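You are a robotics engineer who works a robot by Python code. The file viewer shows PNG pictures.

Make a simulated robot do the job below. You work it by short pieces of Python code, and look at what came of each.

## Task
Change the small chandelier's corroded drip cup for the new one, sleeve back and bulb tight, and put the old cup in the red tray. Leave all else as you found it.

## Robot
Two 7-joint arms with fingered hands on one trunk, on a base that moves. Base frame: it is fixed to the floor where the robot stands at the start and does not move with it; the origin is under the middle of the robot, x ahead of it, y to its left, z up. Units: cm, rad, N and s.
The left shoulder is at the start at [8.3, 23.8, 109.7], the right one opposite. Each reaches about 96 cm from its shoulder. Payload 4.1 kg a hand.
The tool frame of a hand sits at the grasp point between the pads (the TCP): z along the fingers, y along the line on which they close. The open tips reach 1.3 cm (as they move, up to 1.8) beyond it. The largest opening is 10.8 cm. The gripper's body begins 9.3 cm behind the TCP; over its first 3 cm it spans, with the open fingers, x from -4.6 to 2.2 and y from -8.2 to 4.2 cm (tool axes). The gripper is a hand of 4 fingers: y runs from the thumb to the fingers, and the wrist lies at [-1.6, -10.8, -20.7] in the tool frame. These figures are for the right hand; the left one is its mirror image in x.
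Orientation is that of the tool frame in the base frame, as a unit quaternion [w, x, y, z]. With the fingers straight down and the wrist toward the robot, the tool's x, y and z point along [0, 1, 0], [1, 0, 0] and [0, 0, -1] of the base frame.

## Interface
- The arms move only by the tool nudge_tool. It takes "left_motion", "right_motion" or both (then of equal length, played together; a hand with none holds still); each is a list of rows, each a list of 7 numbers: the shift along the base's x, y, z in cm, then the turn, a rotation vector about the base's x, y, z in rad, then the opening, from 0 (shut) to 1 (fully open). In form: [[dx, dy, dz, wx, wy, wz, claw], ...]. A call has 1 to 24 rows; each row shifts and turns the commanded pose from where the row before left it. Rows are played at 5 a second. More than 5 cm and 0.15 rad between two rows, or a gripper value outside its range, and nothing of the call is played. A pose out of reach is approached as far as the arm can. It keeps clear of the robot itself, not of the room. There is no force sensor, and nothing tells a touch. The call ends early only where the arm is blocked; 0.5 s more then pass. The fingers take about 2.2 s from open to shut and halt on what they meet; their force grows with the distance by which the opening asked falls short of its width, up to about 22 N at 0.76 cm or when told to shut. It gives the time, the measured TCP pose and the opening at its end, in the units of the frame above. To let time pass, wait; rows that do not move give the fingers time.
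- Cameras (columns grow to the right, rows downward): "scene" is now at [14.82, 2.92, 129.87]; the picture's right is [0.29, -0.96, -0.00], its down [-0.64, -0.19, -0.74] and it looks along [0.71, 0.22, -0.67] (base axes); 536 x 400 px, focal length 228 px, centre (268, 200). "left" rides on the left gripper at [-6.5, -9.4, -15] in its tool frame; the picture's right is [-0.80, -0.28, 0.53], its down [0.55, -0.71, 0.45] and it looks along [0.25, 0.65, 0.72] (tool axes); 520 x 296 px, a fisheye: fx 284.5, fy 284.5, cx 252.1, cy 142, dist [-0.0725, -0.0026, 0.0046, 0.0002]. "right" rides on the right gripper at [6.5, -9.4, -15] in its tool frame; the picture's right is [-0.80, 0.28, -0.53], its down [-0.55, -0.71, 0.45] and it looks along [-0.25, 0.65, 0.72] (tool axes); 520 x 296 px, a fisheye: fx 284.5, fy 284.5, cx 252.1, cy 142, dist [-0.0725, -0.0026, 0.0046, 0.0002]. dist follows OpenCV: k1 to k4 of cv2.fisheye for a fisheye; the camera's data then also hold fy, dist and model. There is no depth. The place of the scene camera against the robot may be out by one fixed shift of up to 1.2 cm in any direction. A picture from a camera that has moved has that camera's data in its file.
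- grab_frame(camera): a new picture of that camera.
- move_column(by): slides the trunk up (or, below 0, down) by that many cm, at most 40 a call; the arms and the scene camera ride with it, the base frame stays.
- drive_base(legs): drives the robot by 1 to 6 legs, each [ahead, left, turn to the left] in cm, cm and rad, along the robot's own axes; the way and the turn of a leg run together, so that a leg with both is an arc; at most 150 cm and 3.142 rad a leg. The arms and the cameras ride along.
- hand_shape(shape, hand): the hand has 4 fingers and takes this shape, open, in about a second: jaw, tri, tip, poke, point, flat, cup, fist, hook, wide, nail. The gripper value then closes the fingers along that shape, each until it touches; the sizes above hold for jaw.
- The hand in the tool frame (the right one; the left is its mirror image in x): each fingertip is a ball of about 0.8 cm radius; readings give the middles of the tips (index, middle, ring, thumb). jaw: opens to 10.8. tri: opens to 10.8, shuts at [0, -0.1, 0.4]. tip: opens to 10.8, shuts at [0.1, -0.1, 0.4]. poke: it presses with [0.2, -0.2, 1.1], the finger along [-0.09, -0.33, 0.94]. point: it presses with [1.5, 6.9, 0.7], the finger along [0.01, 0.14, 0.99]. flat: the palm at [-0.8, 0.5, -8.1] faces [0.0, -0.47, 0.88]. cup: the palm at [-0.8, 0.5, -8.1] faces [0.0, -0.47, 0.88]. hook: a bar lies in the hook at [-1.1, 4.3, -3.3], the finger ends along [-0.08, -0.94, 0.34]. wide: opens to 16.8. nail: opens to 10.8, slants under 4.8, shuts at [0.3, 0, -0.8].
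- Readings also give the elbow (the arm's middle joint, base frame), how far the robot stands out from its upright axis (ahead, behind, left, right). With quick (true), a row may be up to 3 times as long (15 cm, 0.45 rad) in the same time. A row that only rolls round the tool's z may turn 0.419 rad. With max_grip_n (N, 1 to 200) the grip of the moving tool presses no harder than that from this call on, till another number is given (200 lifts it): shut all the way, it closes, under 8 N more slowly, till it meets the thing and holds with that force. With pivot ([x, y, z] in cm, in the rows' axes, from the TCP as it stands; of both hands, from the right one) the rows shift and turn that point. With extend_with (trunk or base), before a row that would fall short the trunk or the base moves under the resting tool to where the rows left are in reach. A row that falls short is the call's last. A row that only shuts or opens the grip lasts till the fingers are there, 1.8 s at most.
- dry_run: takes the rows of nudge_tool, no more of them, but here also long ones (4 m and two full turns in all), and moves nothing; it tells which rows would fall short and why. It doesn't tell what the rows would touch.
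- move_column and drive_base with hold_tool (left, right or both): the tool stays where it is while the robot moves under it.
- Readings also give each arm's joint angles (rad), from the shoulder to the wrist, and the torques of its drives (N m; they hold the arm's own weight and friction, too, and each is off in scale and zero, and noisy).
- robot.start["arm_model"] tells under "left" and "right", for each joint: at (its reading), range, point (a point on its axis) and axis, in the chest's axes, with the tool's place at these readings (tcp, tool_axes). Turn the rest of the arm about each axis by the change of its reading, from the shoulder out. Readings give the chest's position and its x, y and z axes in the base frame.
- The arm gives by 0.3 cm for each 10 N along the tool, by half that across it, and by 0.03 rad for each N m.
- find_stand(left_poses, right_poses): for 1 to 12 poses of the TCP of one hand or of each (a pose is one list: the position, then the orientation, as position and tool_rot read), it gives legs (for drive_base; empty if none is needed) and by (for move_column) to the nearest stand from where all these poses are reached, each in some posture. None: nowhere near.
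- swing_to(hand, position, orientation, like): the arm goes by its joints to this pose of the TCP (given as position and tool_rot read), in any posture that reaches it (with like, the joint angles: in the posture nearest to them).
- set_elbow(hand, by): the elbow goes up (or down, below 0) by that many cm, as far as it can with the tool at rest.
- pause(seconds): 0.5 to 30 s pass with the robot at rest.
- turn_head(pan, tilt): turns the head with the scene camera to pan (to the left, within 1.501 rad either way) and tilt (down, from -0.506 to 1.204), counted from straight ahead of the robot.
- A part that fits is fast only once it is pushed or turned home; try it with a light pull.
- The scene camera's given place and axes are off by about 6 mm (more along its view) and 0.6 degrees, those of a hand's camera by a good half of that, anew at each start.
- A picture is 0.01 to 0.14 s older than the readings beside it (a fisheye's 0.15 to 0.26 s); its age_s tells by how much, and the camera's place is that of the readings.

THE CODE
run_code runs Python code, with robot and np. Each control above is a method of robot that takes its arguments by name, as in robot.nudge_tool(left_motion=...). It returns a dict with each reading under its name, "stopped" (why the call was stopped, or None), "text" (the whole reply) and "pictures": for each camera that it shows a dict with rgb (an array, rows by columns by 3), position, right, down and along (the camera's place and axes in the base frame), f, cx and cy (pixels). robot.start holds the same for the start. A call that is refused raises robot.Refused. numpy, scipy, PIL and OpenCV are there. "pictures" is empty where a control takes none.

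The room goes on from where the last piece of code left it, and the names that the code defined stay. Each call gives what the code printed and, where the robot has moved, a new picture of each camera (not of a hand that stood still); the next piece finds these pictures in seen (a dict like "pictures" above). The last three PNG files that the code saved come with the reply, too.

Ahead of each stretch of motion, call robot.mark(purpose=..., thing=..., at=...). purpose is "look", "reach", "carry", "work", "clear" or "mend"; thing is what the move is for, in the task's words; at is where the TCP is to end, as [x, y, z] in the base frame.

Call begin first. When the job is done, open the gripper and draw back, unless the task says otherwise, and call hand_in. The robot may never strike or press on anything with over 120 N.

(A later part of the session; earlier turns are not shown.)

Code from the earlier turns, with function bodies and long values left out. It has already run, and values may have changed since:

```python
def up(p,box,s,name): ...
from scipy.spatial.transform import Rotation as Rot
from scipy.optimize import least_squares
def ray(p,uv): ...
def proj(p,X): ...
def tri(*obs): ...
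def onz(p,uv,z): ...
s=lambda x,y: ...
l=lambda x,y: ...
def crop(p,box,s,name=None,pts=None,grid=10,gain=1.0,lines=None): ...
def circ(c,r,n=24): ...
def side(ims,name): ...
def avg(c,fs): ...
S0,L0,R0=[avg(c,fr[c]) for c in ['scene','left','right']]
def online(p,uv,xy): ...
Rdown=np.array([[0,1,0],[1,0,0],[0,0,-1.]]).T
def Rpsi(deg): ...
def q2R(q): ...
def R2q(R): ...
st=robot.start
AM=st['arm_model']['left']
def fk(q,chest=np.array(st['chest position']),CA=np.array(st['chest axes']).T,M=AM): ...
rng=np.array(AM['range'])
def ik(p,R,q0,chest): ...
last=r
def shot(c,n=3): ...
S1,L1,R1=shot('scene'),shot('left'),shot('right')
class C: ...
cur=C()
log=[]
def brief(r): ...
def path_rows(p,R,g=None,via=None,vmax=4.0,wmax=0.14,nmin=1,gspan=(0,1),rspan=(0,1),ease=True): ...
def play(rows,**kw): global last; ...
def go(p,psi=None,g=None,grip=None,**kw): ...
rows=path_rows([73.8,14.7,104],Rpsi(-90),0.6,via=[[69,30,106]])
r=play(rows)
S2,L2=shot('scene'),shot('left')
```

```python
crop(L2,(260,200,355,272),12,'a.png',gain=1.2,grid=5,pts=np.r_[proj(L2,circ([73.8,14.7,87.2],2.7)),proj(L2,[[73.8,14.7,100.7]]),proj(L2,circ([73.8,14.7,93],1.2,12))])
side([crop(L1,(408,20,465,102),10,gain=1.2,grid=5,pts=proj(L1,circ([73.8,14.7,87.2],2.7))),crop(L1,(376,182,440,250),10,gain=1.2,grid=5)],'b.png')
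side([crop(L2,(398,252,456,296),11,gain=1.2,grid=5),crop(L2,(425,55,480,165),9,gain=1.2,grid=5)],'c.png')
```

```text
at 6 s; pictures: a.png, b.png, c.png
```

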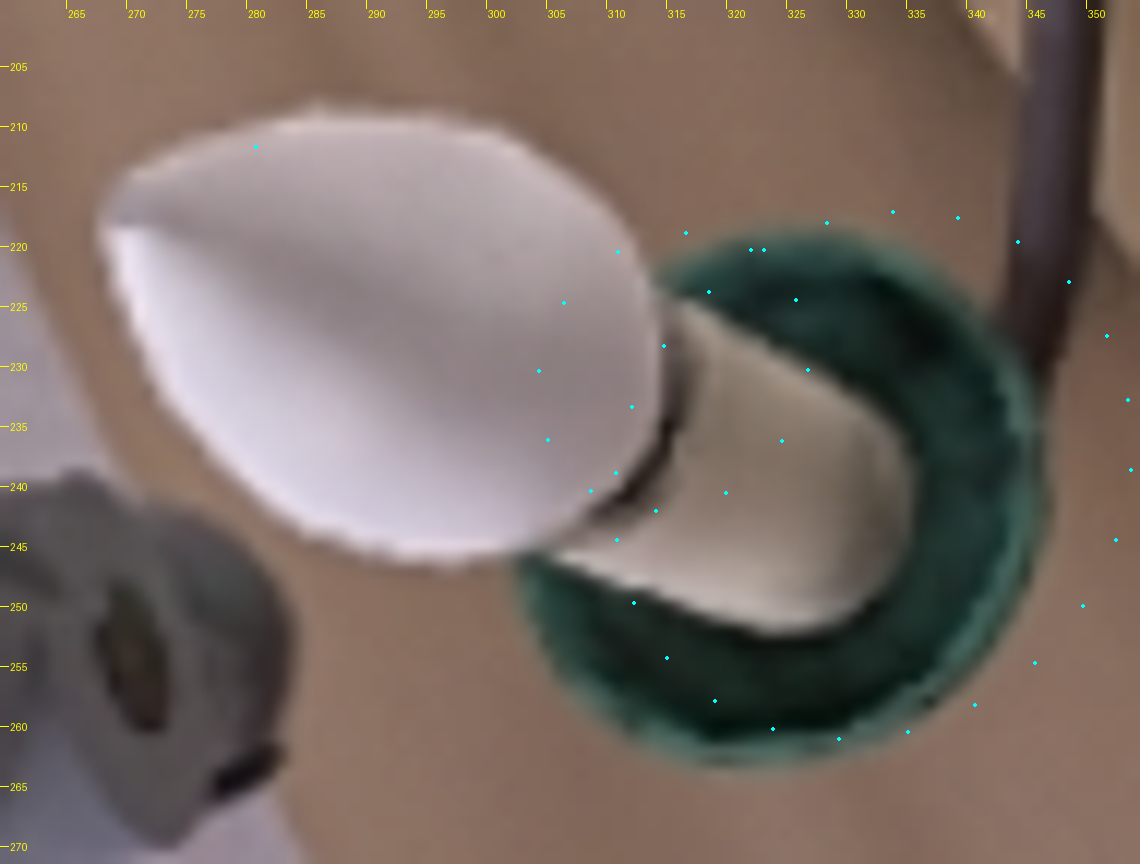

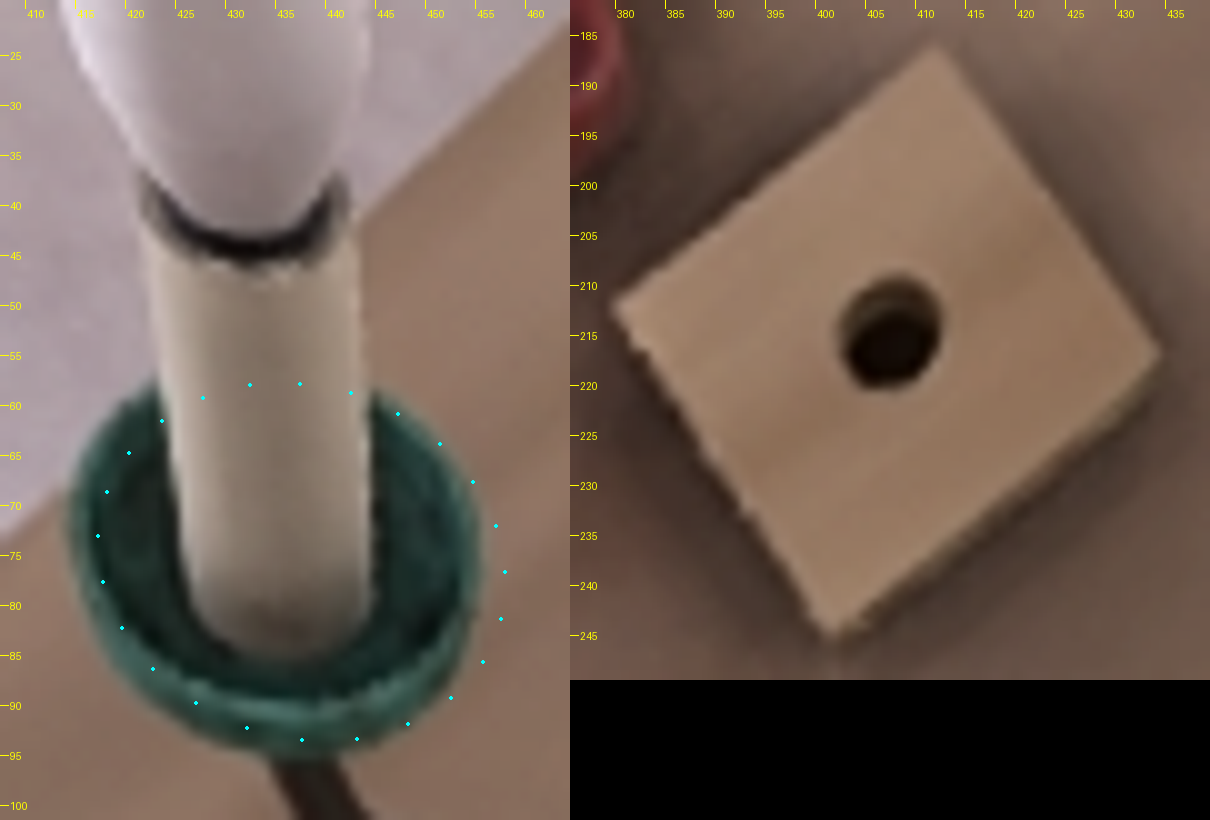

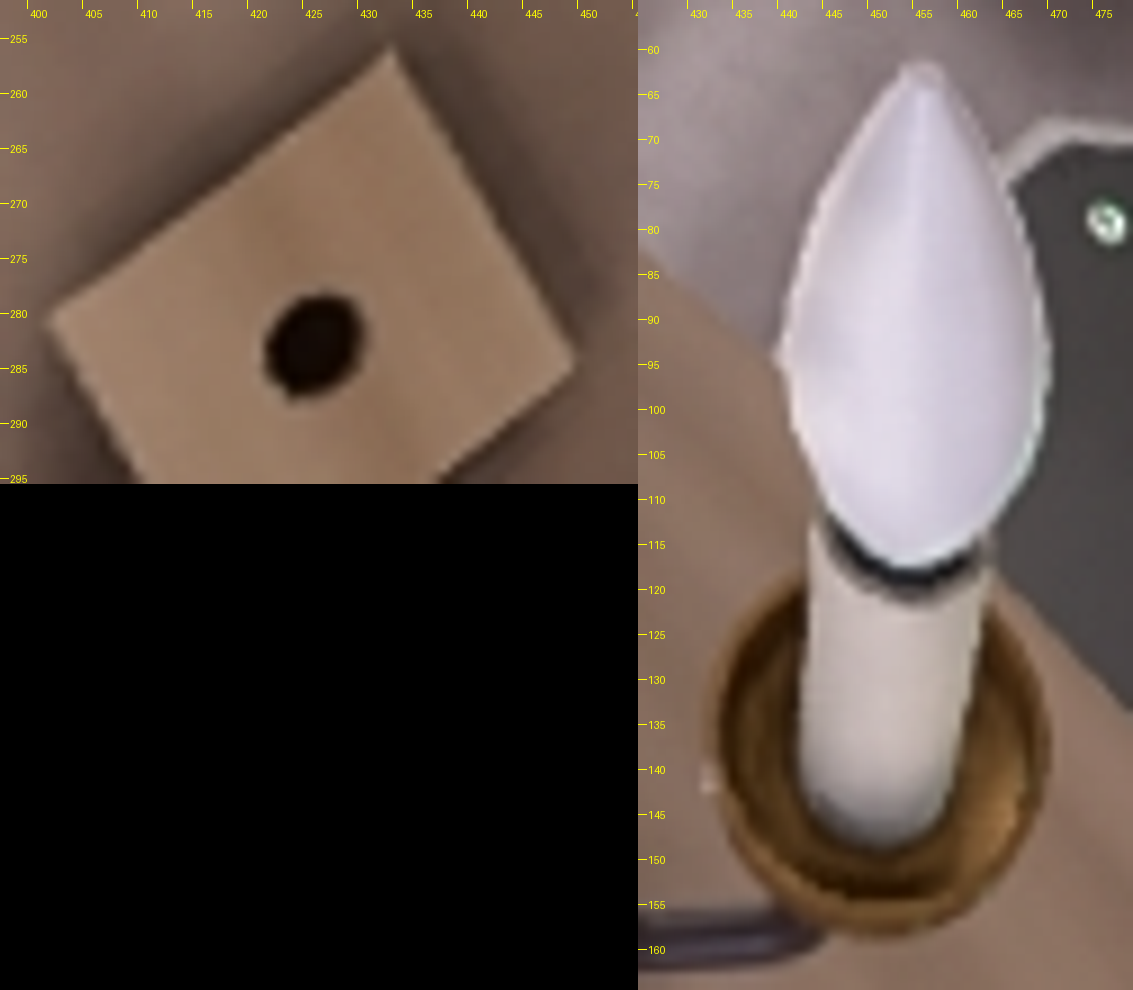

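```python
crop(S2,(185,145,300,270),9,'a.png',gain=1.3,grid=5)
crop(S0,(200,130,305,240),10,'b.png',gain=1.3,grid=5)
side([crop(L2,(195,70,290,160),7,gain=1.2,grid=10),crop(L1,(340,255,395,296),10,gain=1.4,grid=5)],'c.png')
```

```text
at 6 s; pictures: a.png, b.png, c.png
```

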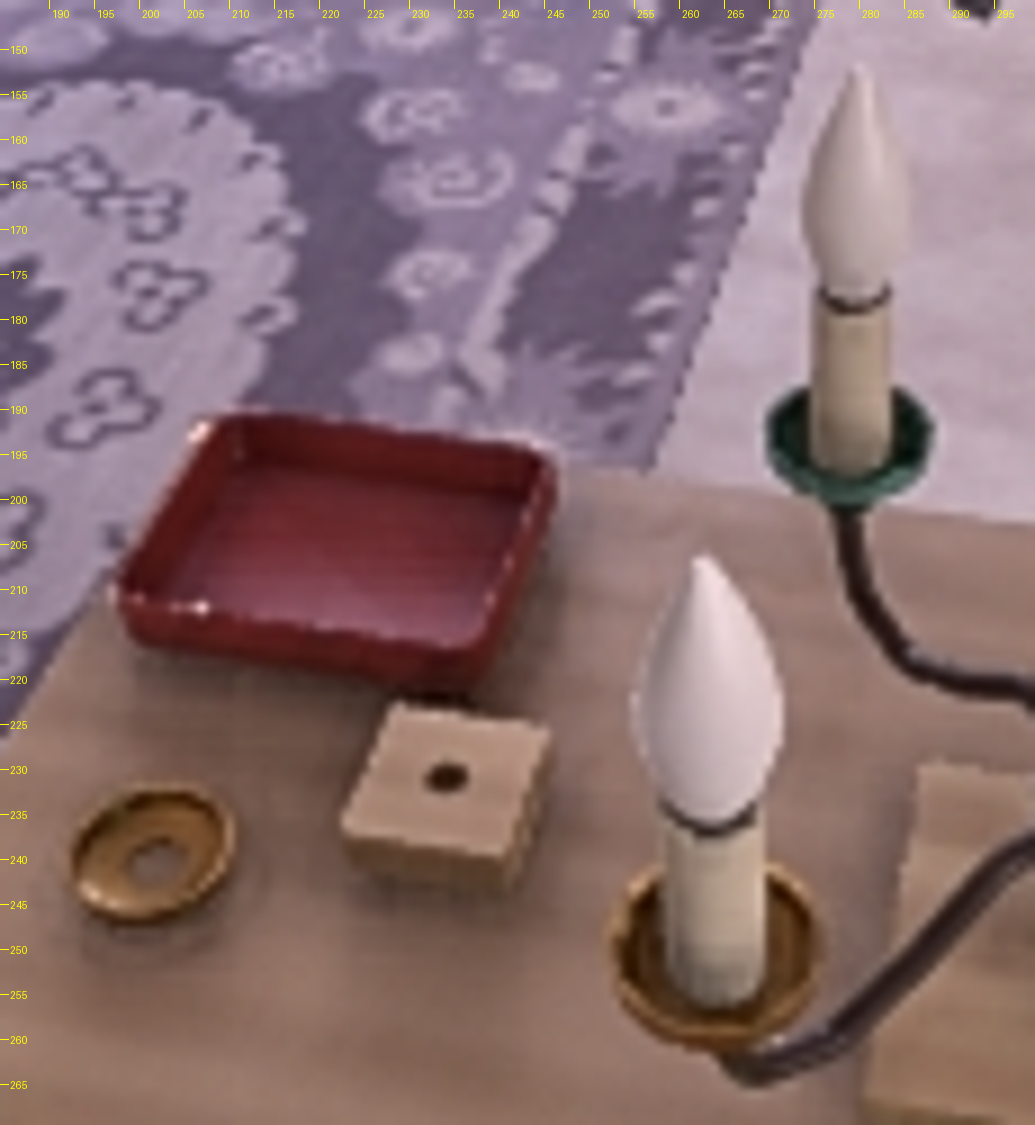

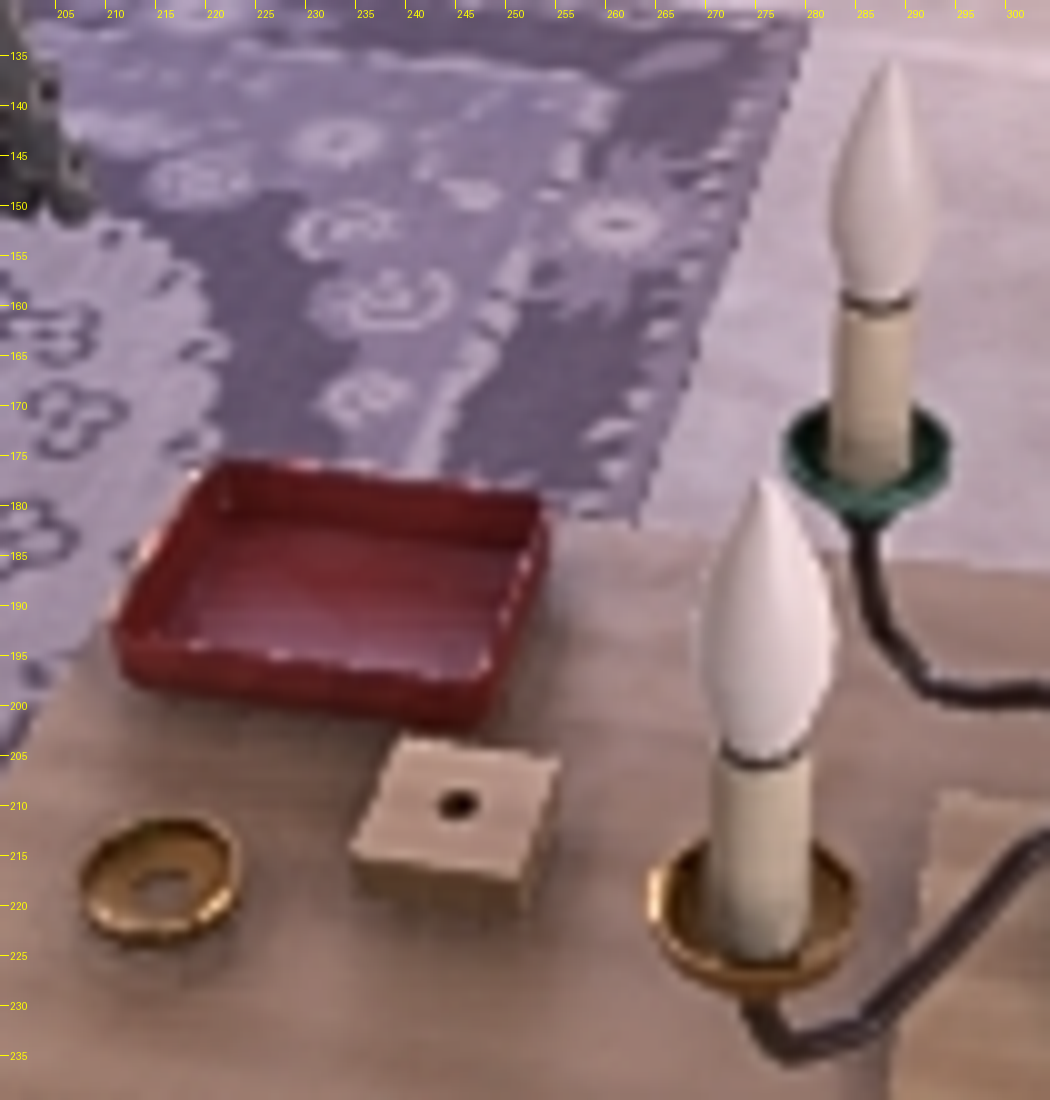

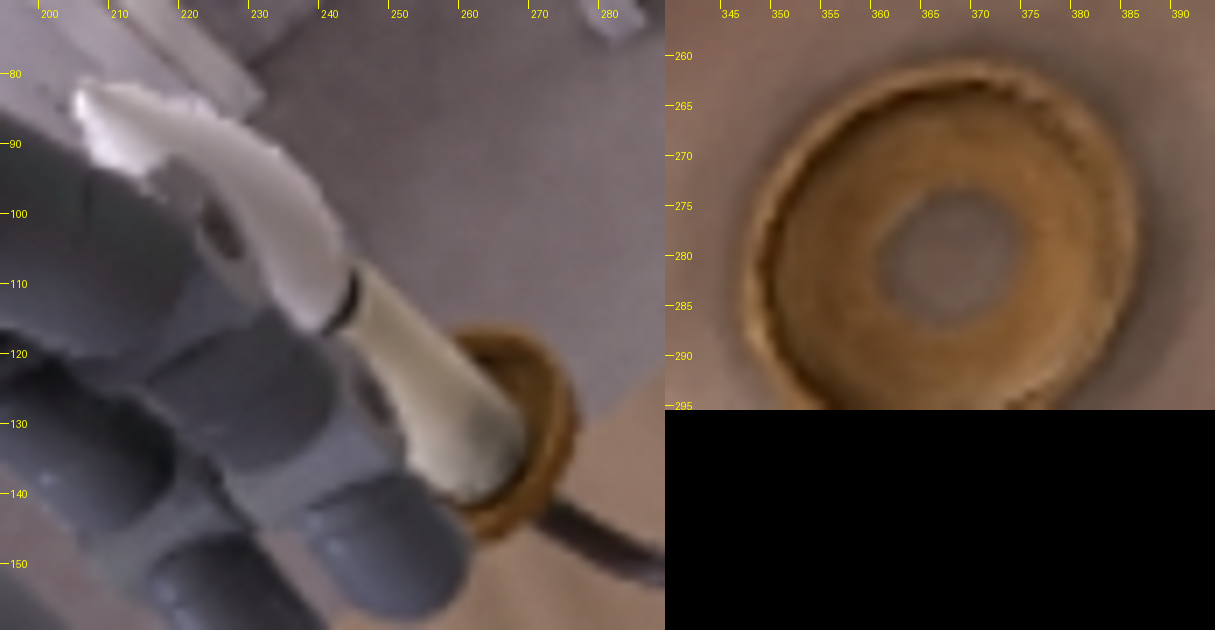

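```python
views={'S0':('s',S0),'S2':('s',S2),'L0':('l',L0),'L1':('l',L1),'L2':('l',L2)}
obs=[('hole','L0',(374.8,161.5)),('hole','L1',(407.5,214.7)),('hole','L2',(426.0,282.9)),('hole','S0',(245.3,209.8)),('hole','S2',(234.1,230.8)),
('bFL','L0',(348.8,160.7)),('bFL','L1',(379.5,212.0)),('bFL','S0',(239.3,202.8)),('bFL','S2',(228.0,222.3)),
('bFR','L0',(378.2,135.8)),('bFR','L1',(411.9,185.5)),('bFR','L2',(401.3,280.6)),('bFR','S0',(255.6,205.2)),('bFR','S2',(245.9,225.2)),
('bNR','L0',(401.0,163.0)),('bNR','L1',(434.7,216.7)),('bNR','L2',(433.1,255.6)),('bNR','S0',(251.7,217.3)),('bNR','S2',(240.9,239.9)),
('bNL','L0',(370.4,187.9)),('bNL','L1',(401.3,245.3)),('bNL','L2',(449.9,284.4)),('bNL','S0',(234.3,214.4)),('bNL','S2',(222.2,236.5)),
('gcup','L0',(388.5,33.8)),('gcup','L1',(434.9,73.6)),('gcup','L2',(324.2,241.1)),('gcup','S0',(286.2,174.0)),('gcup','S2',(278.9,193.0)),
('gtip','L2',(269.3,217.5)),('gtip','S0',(288.8,135.4)),('gtip','S2',(280.1,151.9)),
('ntip','L2',(456.0,62.6)),('ntip','S0',(276.2,177.3)),('ntip','S2',(262.5,206.5)),
('ncup','L2',(451.2,136.7)),('ncup','S0',(274.8,219.6)),('ncup','S2',(264.0,249.7)),
('new','L0',(340.0,223.6)),('new','L1',(367.0,279.5)),('new','S0',(215.4,216.6)),('new','S2',(201.5,239.0)),
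('newh','L0',(341.6,225.0)),('newh','L1',(367.9,279.9)),
]
def corr(p,m,e=None):
    R=np.array([p['right'],p['down'],p['along']]).T
    U,_,V=np.linalg.svd(R);R=U@V
    pos=p['position']+R@m[:3]; R2=R@Rot.from_rotvec(m[3:6]).as_matrix()
    if e is not None: pos=pos+e[:3]; R2=Rot.from_rotvec(e[3:]).as_matrix()@R2
    o=dict(p);o.update(position=pos,right=R2[:,0],down=R2[:,1],along=R2[:,2]);return o
def tip_world(r,i): return np.array(r['left_position'])+q2R(r['left_tool_rot'])@np.array(r['left_fingertips'][i])
fixed=[]  # (view, X, uv, sigma)
def bundle(extra=None,verbose=True):
    global mS,mL,LM,EV
    names=sorted(set(o[0] for o in obs)); vn=list(views)
    X0=[tri(*[(views[v][1],uv) for n_,v,uv in obs if n_==n])[0] for n in names]
    def unpack(x): return x[:6],x[6:12],dict(zip(vn,x[12:12+6*len(vn)].reshape(-1,6))),dict(zip(names,x[12+6*len(vn):].reshape(-1,3)))
    def f(x):
        ms,ml,E,X=unpack(x)
        cams={v:corr(views[v][1],ms if views[v][0]=='s' else ml,E[v]) for v in vn}
        res=[(proj(cams[v],X[n])[0]-uv)/0.4 for n,v,uv in obs]
        res+=[(proj(cams[v],P_)[0]-uv)/sg for v,P_,uv,sg in fixed]
        res+=[ms/np.array([.7,.7,.9,.007,.007,.007]),ml/np.array([.2,.2,.3,.004,.004,.004])]
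        res+=[E[v]/np.array([.06,.06,.06,.0015,.0015,.0015]) for v in vn]
        b=[X[k][2] for k in ('hole','bFL','bFR','bNR','bNL')]; res.append((np.array(b)-np.mean(b))/0.03)
        res.append((X['gtip'][:2]-X['gcup'][:2])/0.08); res.append((X['ntip'][:2]-X['ncup'][:2])/0.1)
        res.append((X['new'][:2]-X['newh'][:2])/0.03)
        res.append([(X['gtip'][2]-X['ntip'][2])/.1,(X['gcup'][2]-X['ncup'][2])/.1])
        if extra: res+=extra(X)
        return np.concatenate(res)
    s_=least_squares(f,np.r_[np.zeros(12+6*len(vn)),np.ravel(X0)],loss='soft_l1',f_scale=2)
    mS,mL,EV,LM=unpack(s_.x)
    sd=np.sqrt(np.diag(np.linalg.inv(s_.jac.T@s_.jac))); SD=unpack(sd)
    print('mS',mS[:3],np.degrees(mS[3:]),'mL',mL[:3],np.degrees(mL[3:]),'sd',SD[1][:3],'cost',s_.cost)
    for n in names: print(n,LM[n],SD[3][n])
    if verbose:
        rr=s_.fun[:2*len(obs)].reshape(-1,2)*.4
        print([(o[0],o[1],x.round(1).tolist()) for o,x in zip(obs,rr) if np.abs(x).max()>.7])
        for v in vn: print(v,EV[v][:3],np.degrees(EV[v][3:]))
bundle()
cL=lambda p:corr(p,mL); cS=lambda p:corr(p,mS)
T=[tip_world(last,i) for i in (0,1,3)]
def ballpts(p,X,r=0.8,n=16):
    d=X-p['position'];d/=np.linalg.norm(d);a=np.cross(d,[0,0,1.]);a/=np.linalg.norm(a);b=np.cross(d,a)
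    t=np.linspace(0,2*np.pi,n,endpoint=False); return proj(p,X+r*(np.cos(t)[:,None]*a+np.sin(t)[:,None]*b))
side([crop(L2,(205,125,295,280),6,gain=1.6,pts=np.vstack([ballpts(cL(L2),x) for x in T])),crop(S2,(250,100,315,160),12,gain=1.6,pts=np.vstack([ballpts(cS(S2),x,n=8) for x in T]))],'a.png')
```

```text
mS [ 0.58  0.55 -1.53] [-0.16  0.02  0.22] mL [ 0.04 -0.06  0.03] [-0.13 -0.1   0.04] sd [0.16 0.15 0.2 ] cost 13.297158122688774
bFL [68.65 29.45 74.31] [0.15 0.13 0.47]
bFR [69.24 23.4  74.31] [0.14 0.1  0.47]
bNL [62.7  28.85 74.32] [0.11 0.12 0.47]
bNR [63.21 22.85 74.31] [0.1  0.09 0.47]
gcup [75.13 14.05 85.69] [0.18 0.11 0.37]
gtip [75.22 14.12 99.68] [0.17 0.12 0.3 ]
hole [65.95 26.13 74.31] [0.12 0.11 0.47]
ncup [54.03 12.22 85.7 ] [0.11 0.11 0.38]
new [60.92 35.35 73.03] [0.12 0.17 0.5 ]
newh [60.91 35.35 72.06] [0.12 0.17 0.54]
ntip [54.07 12.23 99.7 ] [0.12 0.12 0.29]
[]
S0 [-0. -0. -0.] [-0.02  0.01  0.  ]
S2 [-0. -0.  0.] [ 0.03 -0.   -0.01]
L0 [0.02 0.03 0.  ] [ 0.02 -0.03  0.03]
L1 [-0.01 -0.03  0.02] [-0.04  0.01 -0.  ]
L2 [-0.    0.01 -0.02] [ 0.02 -0.04 -0.02]
at 6 s; pictures: a.png
```

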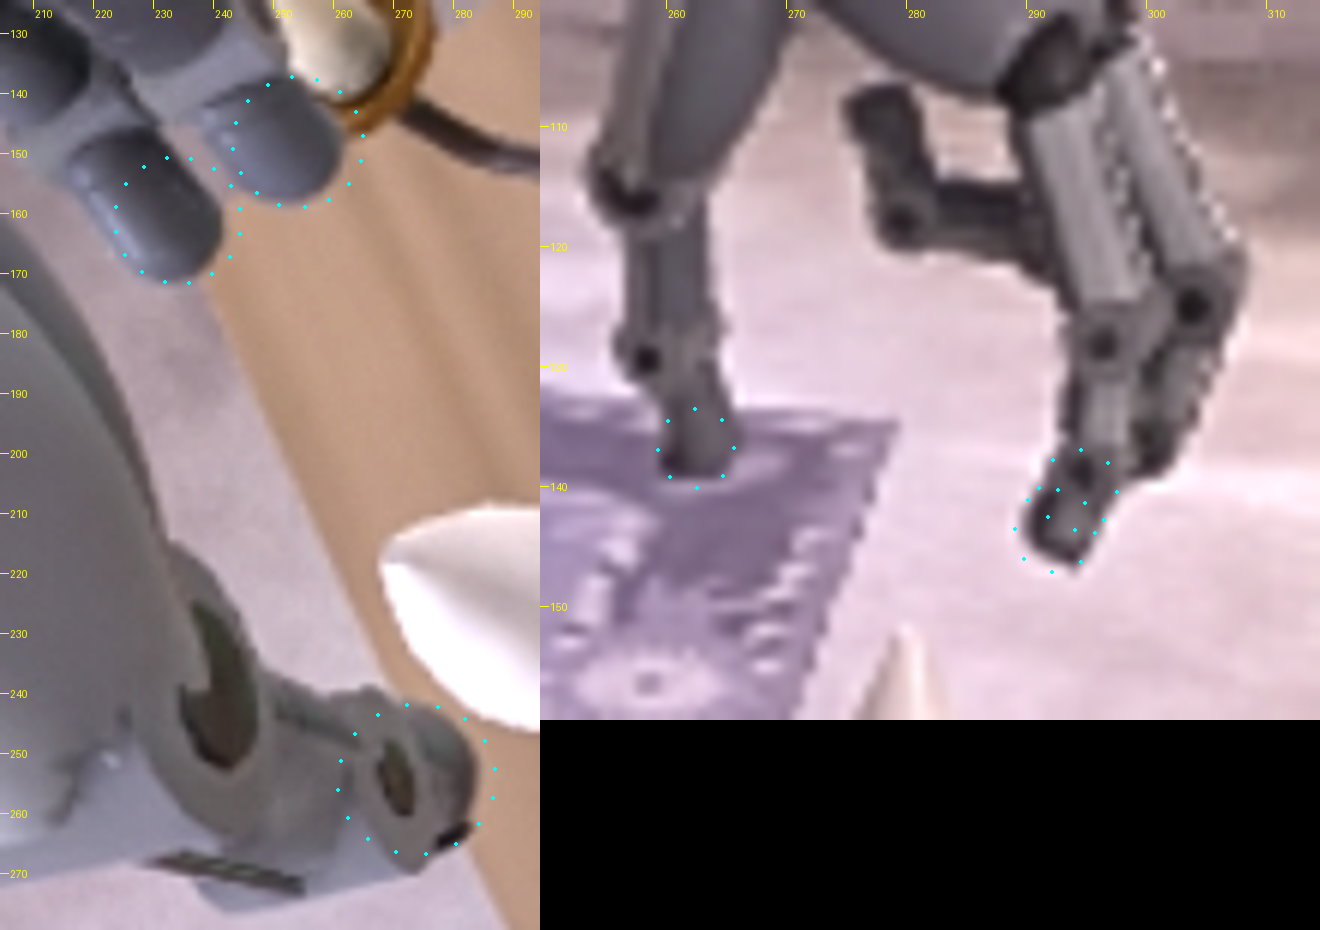

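```python
c=cL(L2); ax=LM['ntip'][:2]
prof=[]
for v,u0,u1 in [(63,453.5,458.3),(70,448.6,462.2),(77,444.6,466),(85,441.8,468.6),(94,440.2,470.2),(100,441,469.7),(105,442.5,468),(110,444.8,465)]:
    a=online(c,((u0+u1)/2,v),ax); o,d0=ray(c,(u0,v));_,d1=ray(c,(u1,v)); print(v,a,round(np.linalg.norm(a-o)*np.linalg.norm(d0-d1),2))
print('sleeve top',online(c,(453.4,113.2),ax), online(cL(L1),(431.7,37.8),LM['gcup'][:2]))
print('sleeve bottom',online(c,(450.8,140.8),ax), online(cL(L1),(435.3,78),LM['gcup'][:2]))
B=np.array([75.17,14.08])
for psi in (-150,-165,-180):
    rows=path_rows([*B,95.3],Rpsi(psi),0.55,via=[[*B,103]])
    print(psi,len(rows),robot.dry_run(left_motion=rows.tolist()+[[0,0,0,0,0,np.radians((-25-psi)/10),.3]]*10)['text'])
```

```text
63 [54.08 12.21 99.7 ] 0.5
70 [54.12 12.17 98.73] 1.47
77 [54.12 12.17 97.73] 2.37
85 [54.11 12.18 96.5 ] 3.07
94 [54.08 12.22 95.03] 3.58
100 [54.04 12.27 94.  ] 3.52
105 [54.01 12.29 93.08] 3.21
110 [54.01 12.3  92.11] 2.6
sleeve top [54.11 12.18 91.41] [75.12 14.04 91.71]
sleeve bottom [54.05 12.25 84.74] [75.14 14.07 84.76]
-150 9 every row is in reach
left fingertips at the last pose, as now bent (base frame): [[78.3, 11.5, 95.0], [79.1, 13.2, 95.0], [75.6, 16.7, 101.4], [71.6, 16.0, 95.1]]
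-165 11 every row is in reach
left fingertips at the last pose, as now bent (base frame): [[78.3, 11.5, 95.0], [79.1, 13.2, 95.0], [75.6, 16.7, 101.4], [71.6, 16.0, 95.1]]
-180 13 left hand would fall short: row 23 (row 23: joint 3 at its end (1 is at the shoulder); short by 0.0 cm and 0.262 rad; another posture of the arm reaches the last pose; with extend_with the robot looks for a place from which the rows are in reach)
left fingertips at the last pose, as now bent (base frame): [[78.3, 11.5, 95.0], [79.1, 13.2, 95.0], [75.6, 16.7, 101.4], [71.6, 16.0, 95.1]]
at 6 s; pictures: scene
```

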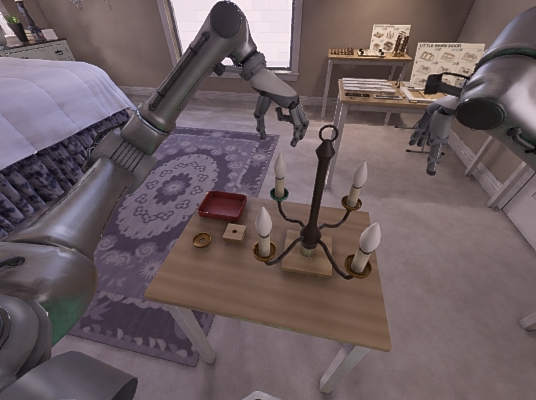

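```python
robot.mark(purpose="reach",thing="bulb over the corroded drip cup",at=[75.17,14.1,94.9])
r=go([75.17,14.12,94.85],-150,0.5,via=[[75.17,14.12,103]])
S3,L3=shot('scene'),shot('left'); r3=r
c=cL(L3)
crop(L3,(205,125,335,280),7,'a.png',gain=1.3,grid=5,pts=np.r_[proj(c,circ(LM['gcup'],2.75)),proj(c,[LM['gtip']]),proj(c,circ([*B,94.6],1.75,16))])
crop(S3,(245,135,315,210),12,'b.png',gain=1.4,grid=5,pts=np.vstack([ballpts(cS(S3),tip_world(r,i),n=8) for i in (0,1,3)]))
```

```text
t 8.8 stop None p [75.13, 13.85, 95.01] eul [  -0.1   -0.2 -150. ] cmd [75.17 14.12 94.85] w 5.47
   tips [[-0.88, 3.5, 0.37], [1.03, 3.53, 0.43], [2.78, -0.82, -6.0], [0.25, -3.51, 0.26]] q [1.435, 0.675, -0.963, 1.201, 2.126, -1.93, -1.621] tau [24.04, 8.67, 8.92, 0.4, 0.08, -0.19, 0.19]
at 9 s; pictures: scene, left, a.png, b.png
```

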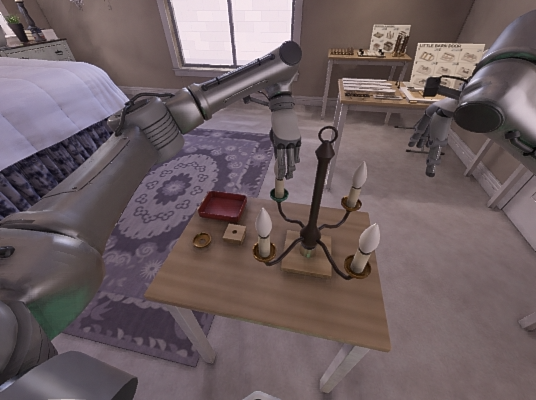

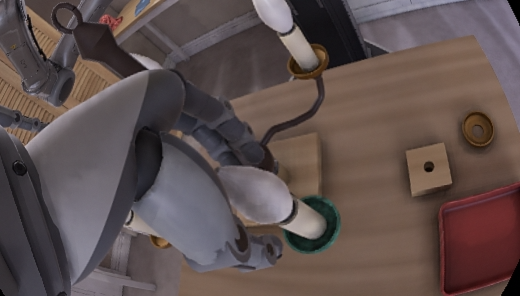

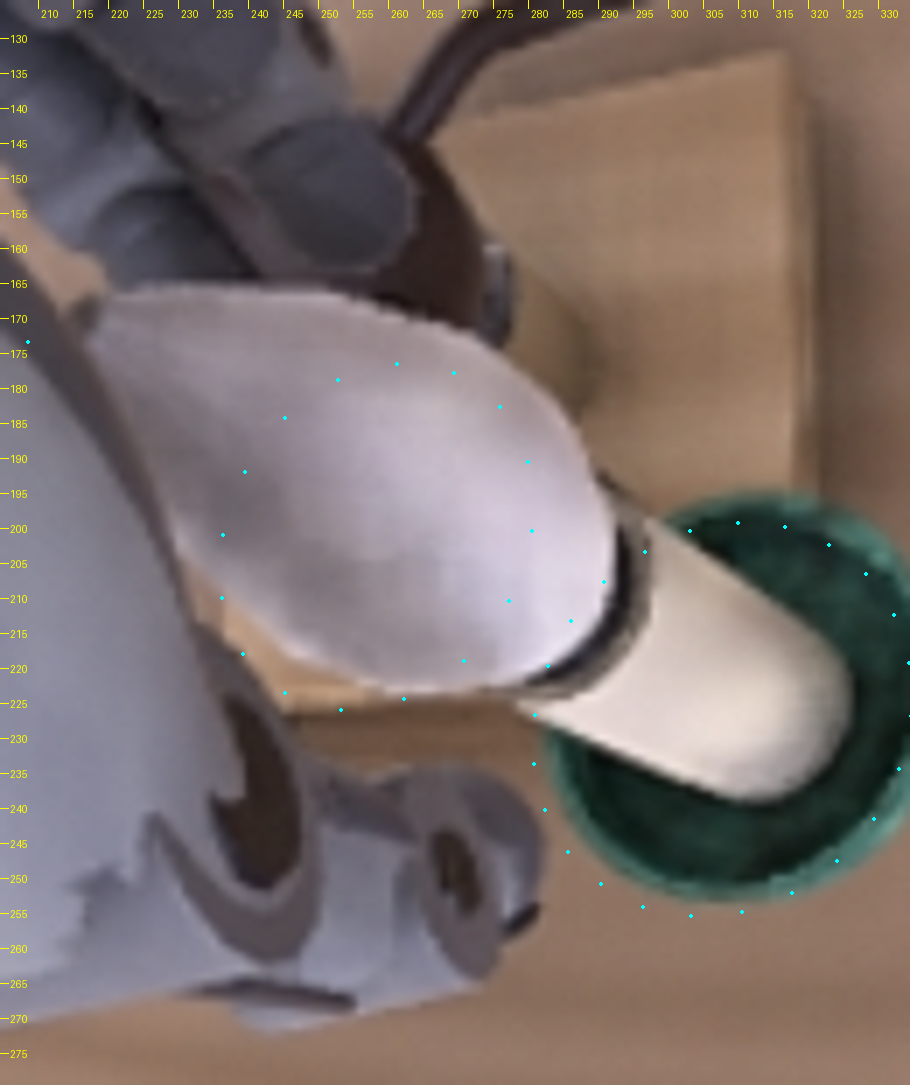

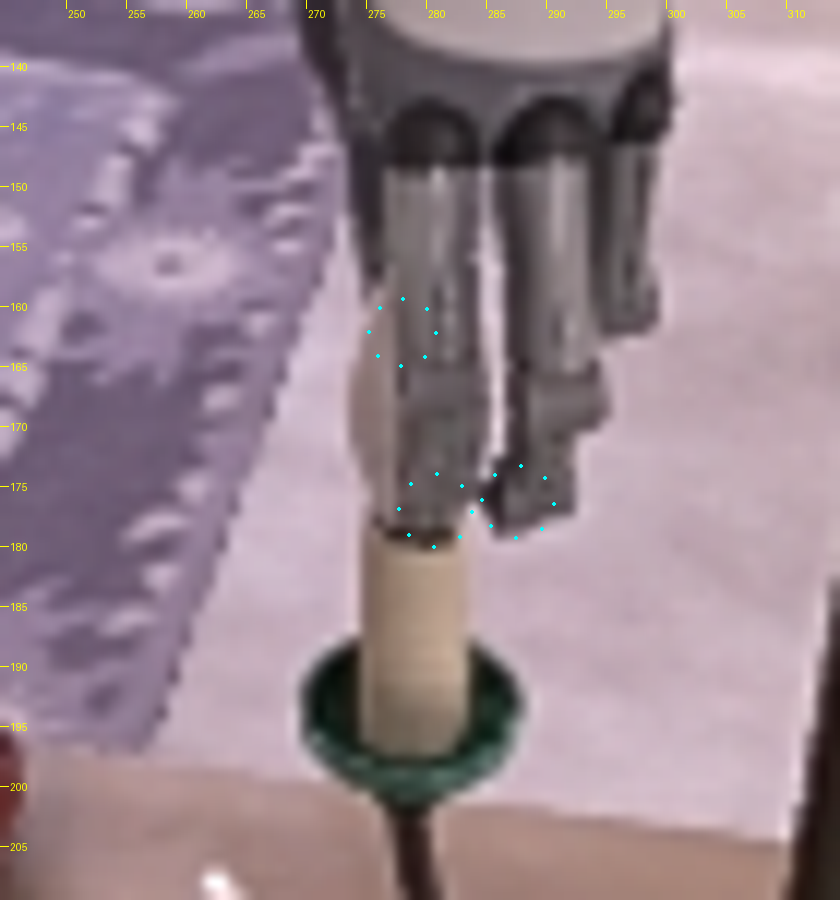

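```python
side([crop(L3,(398,135,462,203),10,gain=1.2,grid=5),crop(L3,(452,103,505,155),11,gain=1.4,grid=5)],'a.png')
side([crop(L3,(272,185,350,262),9,gain=1.3,grid=5),crop(L3,(272,15,338,90),9,gain=1.2,grid=5)],'b.png')
print(L3['position'],L3['right'],L3['down'],L3['along'])
for p,r_ in((L3,r3),(L2,log[0])):
    Rt=q2R(r_['left_tool_rot']); print(Rt.T@(p['position']-np.array(r_['left_position'])),Rt.T@p['right'],Rt.T@p['down'])
r=robot.dry_run(left_motion=[[0,0,0,0,0,0,.5]]); print(r.keys())
```

```text
[ 80.01  24.38 109.93] [-0.16  0.83 -0.53] [ 0.88 -0.12 -0.45] [-0.44 -0.54 -0.72]
[ -6.72  -9.44 -14.94] [-0.8  -0.28  0.53] [ 0.55 -0.71  0.45]
[ -6.29  -9.3  -15.01] [-0.8  -0.28  0.53] [ 0.55 -0.71  0.45]
dict_keys(['stopped', 'text', 'every row is in reach', 'left fingertips at the last pose, as now bent (base frame)', 'pictures'])
at 9 s; pictures: scene, a.png, b.png
```

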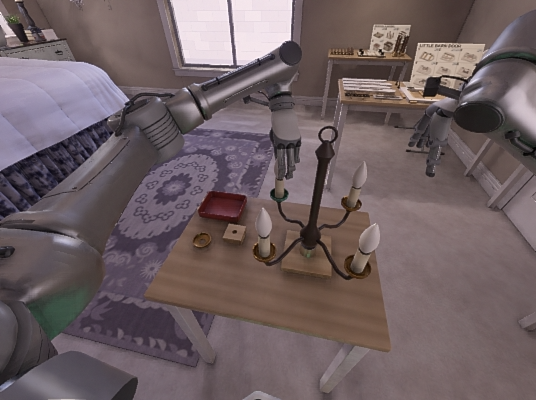

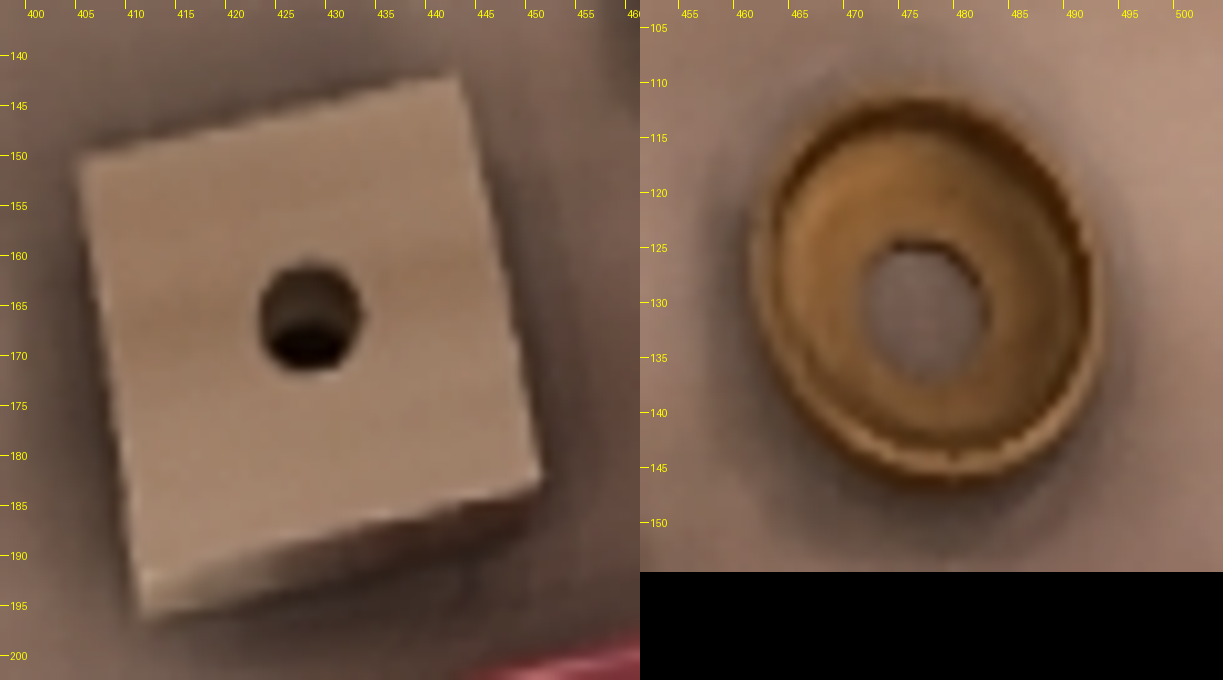

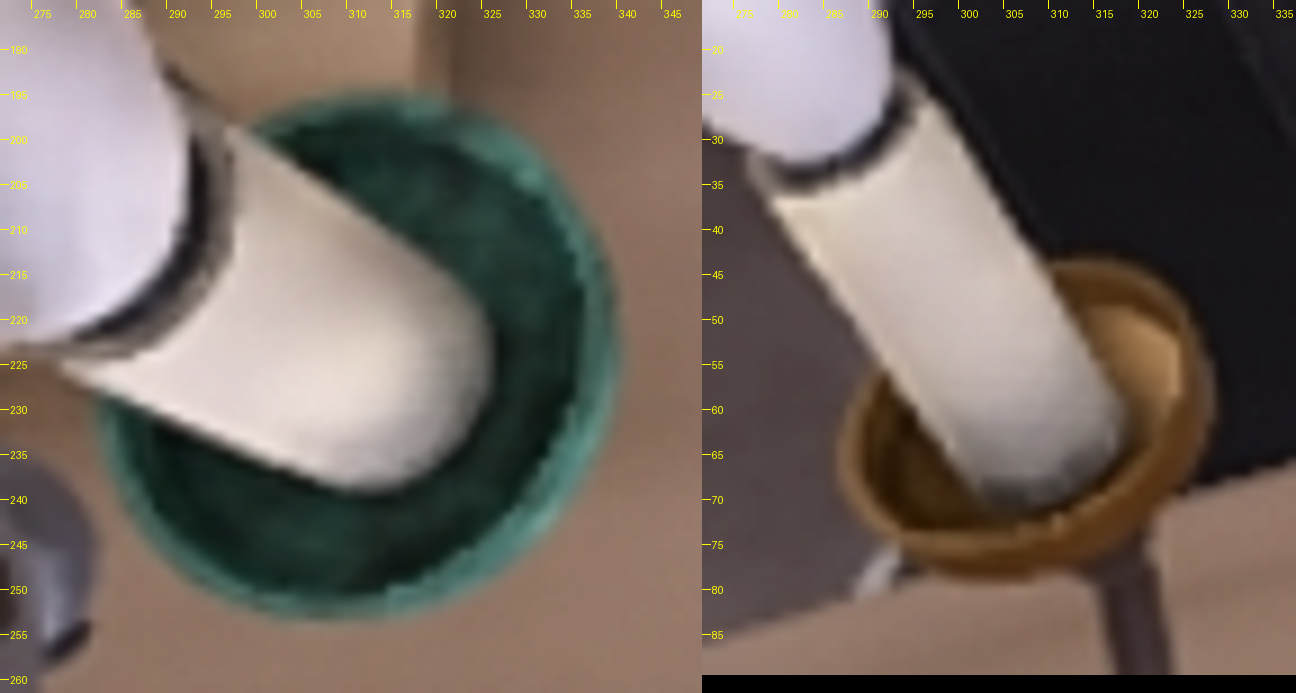

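```python
camT=np.array([-6.5,-9.4,-15])
def tcp_from(p):
    Rc=np.array([p['right'],p['down'],p['along']]).T
    R=Rc@RcT.T; U,_,V=np.linalg.svd(R);R=U@V
    return p['position']-R@camT0,R
Rt=q2R(st['left_tool_rot']); P0=st['pictures']['left']
RcT=Rt.T@np.array([P0['right'],P0['down'],P0['along']]).T; camT0=Rt.T@(P0['position']-np.array(st['left_position'])); print(camT0); camT0=camT
for n,p in dict(st=P0,L0=L0,L1=L1,L2=L2,r2=log[0]['pictures'].get('left',L2),L3=L3,r3=r3['pictures'].get('left',L3),seen=seen.get('left',L3),now=shot('left',1)).items():
    a,R=tcp_from(p); print(n,a,Rot.from_matrix(R@Rdown.T).as_euler('xyz',degrees=True))
views['L3']=('l',L3)
obs+=[('hole','L3',(428.4,166.2)),('bNR','L3',(405.2,150.1)),('bNL','L3',(443.3,141.8)),('bFL','L3',(451.7,182.5)),('bFR','L3',(411.2,192.0)),
('new','L3',(477.6,127.8)),('newh','L3',(477.5,130.6)),('gcup','L3',(310.6,223.8)),('ncup','L3',(306.9,59.2))]
bundle()
```

```text
[ -6.55  -9.27 -14.95]
st [57.21 35.82 98.41] [-0.08  0.08 -0.  ]
L0 [57.21 35.82 98.41] [-0.08  0.08 -0.  ]
L1 [67.11 35.99 98.45] [-0.15  0.03  0.06]
L2 [ 73.97  14.5  104.16] [ -0.21  -0.06 -90.1 ]
r2 [ 73.97  14.5  104.16] [ -0.21  -0.06 -90.1 ]
L3 [75.06 14.03 94.96] [  -0.12   -0.28 -149.9 ]
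r3 [75.06 14.03 94.96] [  -0.12   -0.28 -149.9 ]
seen [75.06 14.03 94.96] [  -0.12   -0.28 -149.9 ]
now [75.06 14.03 94.96] [  -0.12   -0.28 -149.9 ]
mS [ 0.61  0.46 -1.53] [-0.23 -0.14  0.12] mL [-0.04  0.09 -0.01] [-0.24 -0.07 -0.14] sd [0.15 0.14 0.19] cost 21.08226436953185
bFL [68.51 29.57 74.33] [0.07 0.08 0.34]
bFR [69.12 23.57 74.34] [0.07 0.06 0.34]
bNL [62.59 28.97 74.33] [0.07 0.08 0.34]
bNR [63.11 23.   74.33] [0.06 0.06 0.34]
gcup [75.07 14.26 85.69] [0.09 0.08 0.29]
gtip [75.2  14.31 99.69] [0.11 0.09 0.27]
hole [65.84 26.27 74.33] [0.06 0.07 0.34]
ncup [54.01 12.33 85.71] [0.11 0.09 0.29]
new [60.71 35.41 73.23] [0.08 0.11 0.36]
newh [60.7  35.42 72.41] [0.08 0.11 0.37]
ntip [54.07 12.33 99.71] [0.12 0.1  0.26]
[('bNL', 'L1', [0.1, -0.7])]
S0 [-0.   -0.01 -0.  ] [-0.03  0.01 -0.  ]
S2 [-0.  0.  0.] [0.03 0.   0.  ]
L0 [ 0.04  0.03 -0.01] [ 0.03 -0.04  0.04]
L1 [-0.   -0.    0.01] [-0.02  0.01  0.03]
L2 [-0.09  0.02 -0.05] [ 0.03  0.05 -0.04]
L3 [ 0.05 -0.04  0.05] [-0.02 -0.03 -0.  ]
at 9 s; pictures: none, as the robot has not moved
```

```python
cur.p=cur.p+np.array([0,-0.17,0.14])
B=np.array([75.12,14.27])
d=np.array([*B,94.95])-cur.p
r=play([[*d,0,0,0,0.42],[0,0,0,0,0,0,0]],max_grip_n=12)
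S4,L4=shot('scene'),shot('left'); r4=r
c=cL(L4)
crop(L4,(205,125,345,280),7,'a.png',gain=1.3,grid=5,pts=np.r_[proj(c,circ(LM['gcup'],2.75)),proj(c,[LM['gtip']]),proj(c,circ([*B,94.6],1.75,16))])
print(tcp_from(L4)[0]); print(r['text'])
```

```text
t 10.8 stop None p [75.08, 14.17, 94.74] eul [  -0.1   -0.1 -150. ] cmd [75.12 14.27 94.95] w 2.84
   tips [[-0.99, 2.06, 0.39], [1.07, 2.17, 0.41], [2.75, -0.8, -6.59], [0.05, -2.18, 0.32]] q [1.443, 0.689, -0.995, 1.206, 2.143, -1.913, -1.635] tau [26.0, 9.36, 9.38, 0.37, -0.27, -0.29, 0.14]
[75.18 14.48 94.95]
clock: 10.8
left_position: [75.08, 14.17, 94.74]
left_tool_rot: [0.0, 0.866, -0.5, -0.001]
left_gripper_width: 2.84
left_shape: tri
left_fingertips: [[-0.99, 2.06, 0.39], [1.07, 2.17, 0.41], [2.75, -0.8, -6.59], [0.05, -2.18, 0.32]]
left_joint angles: [1.443, 0.689, -0.995, 1.206, 2.143, -1.913, -1.635]
left_joint torques: [26.0, 9.36, 9.38, 0.37, -0.27, -0.29, 0.14]
left_elbow: [55.7, 35.77, 112.46]
right_position: [74.81, -17.67, 104.16]
right_tool_rot: [-0.001, 0.706, 0.708, 0.0]
right_gripper_width: 10.77
right_shape: jaw
right_fingertips: [[0.9, 6.02, 0.36], [-1.02, 6.22, 0.41], [-2.87, 6.17, -0.03], [-0.67, -6.09, 0.26]]
right_joint angles: [1.134, 0.817, -0.586, 2.072, 0.944, -1.894, 1.105]
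right_joint torques: [27.1, 11.82, 10.32, 3.24, -1.97, 0.71, 0.13]
right_elbow: [51.01, -43.55, 104.46]
left joints allow a turn about the tool's z of: [1.396, -4.363]
trunk travel left (down, up): [-60.4, 33.6]
robot x, y, heading: [10.08, 0.09, -0.0]
stands out: [81.5, 28.9, 43.8, 51.9]
chest position: [10.51, -0.14, 109.86]
chest axes: [[1.0, 0.0013, -0.0049], [-0.0013, 1.0, 0.0003], [0.0049, -0.0003, 1.0]]
head pan, tilt: [0.293, 0.728]
at 11 s; pictures: scene, left, a.png
```

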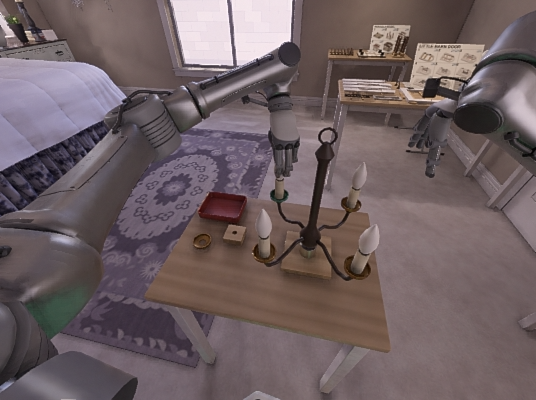

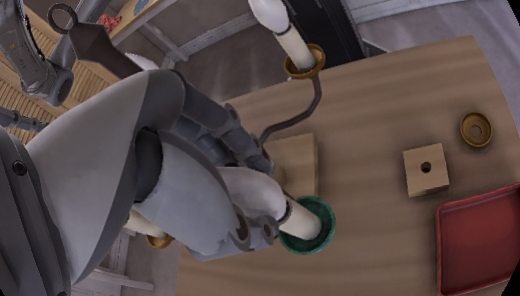

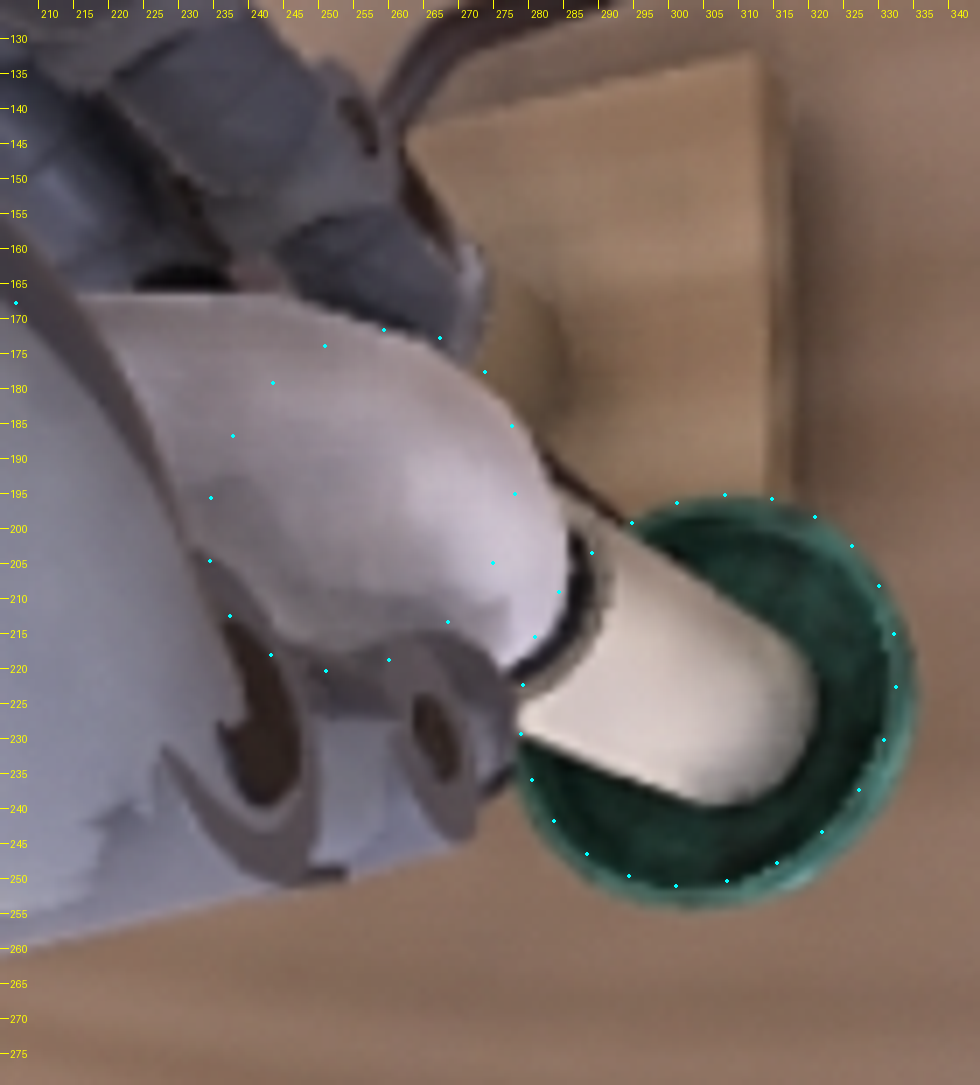

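```python
robot.mark(purpose="work",thing="unscrew the bulb",at=[75.12,14.27,95.05])
r=go([*B,95.0],-90,0)
S5,L5=shot('scene'),shot('left'); r5=r
c=cL(L5)
crop(L5,(205,125,345,280),7,'a.png',gain=1.3,grid=5,pts=np.r_[proj(c,circ(LM['gcup'],2.8)),proj(c,[LM['gtip']]),proj(c,circ([*B,94.6],1.7,16))])
side([crop(s_,(245,120,390,285),5,gain=1.3) for s_ in (S2,S5)],'b.png')
print(tcp_from(L5)[0])
```

```text
t 13.2 stop None p [74.97, 14.2, 95.12] eul [  0.   -0.2 -90. ] cmd [75.12 14.27 95.  ] w 2.67
   tips [[-0.99, 2.11, 0.52], [1.07, 2.17, 0.41], [2.72, -0.43, -7.07], [0.05, -2.18, 0.32]] q [1.375, 1.016, -1.086, 1.684, 2.025, -1.169, -0.67] tau [23.86, 9.64, 11.52, -1.84, -0.77, 1.13, 0.1]
[74.99 14.21 95.05]
at 13 s; pictures: scene, left, a.png, b.png
```

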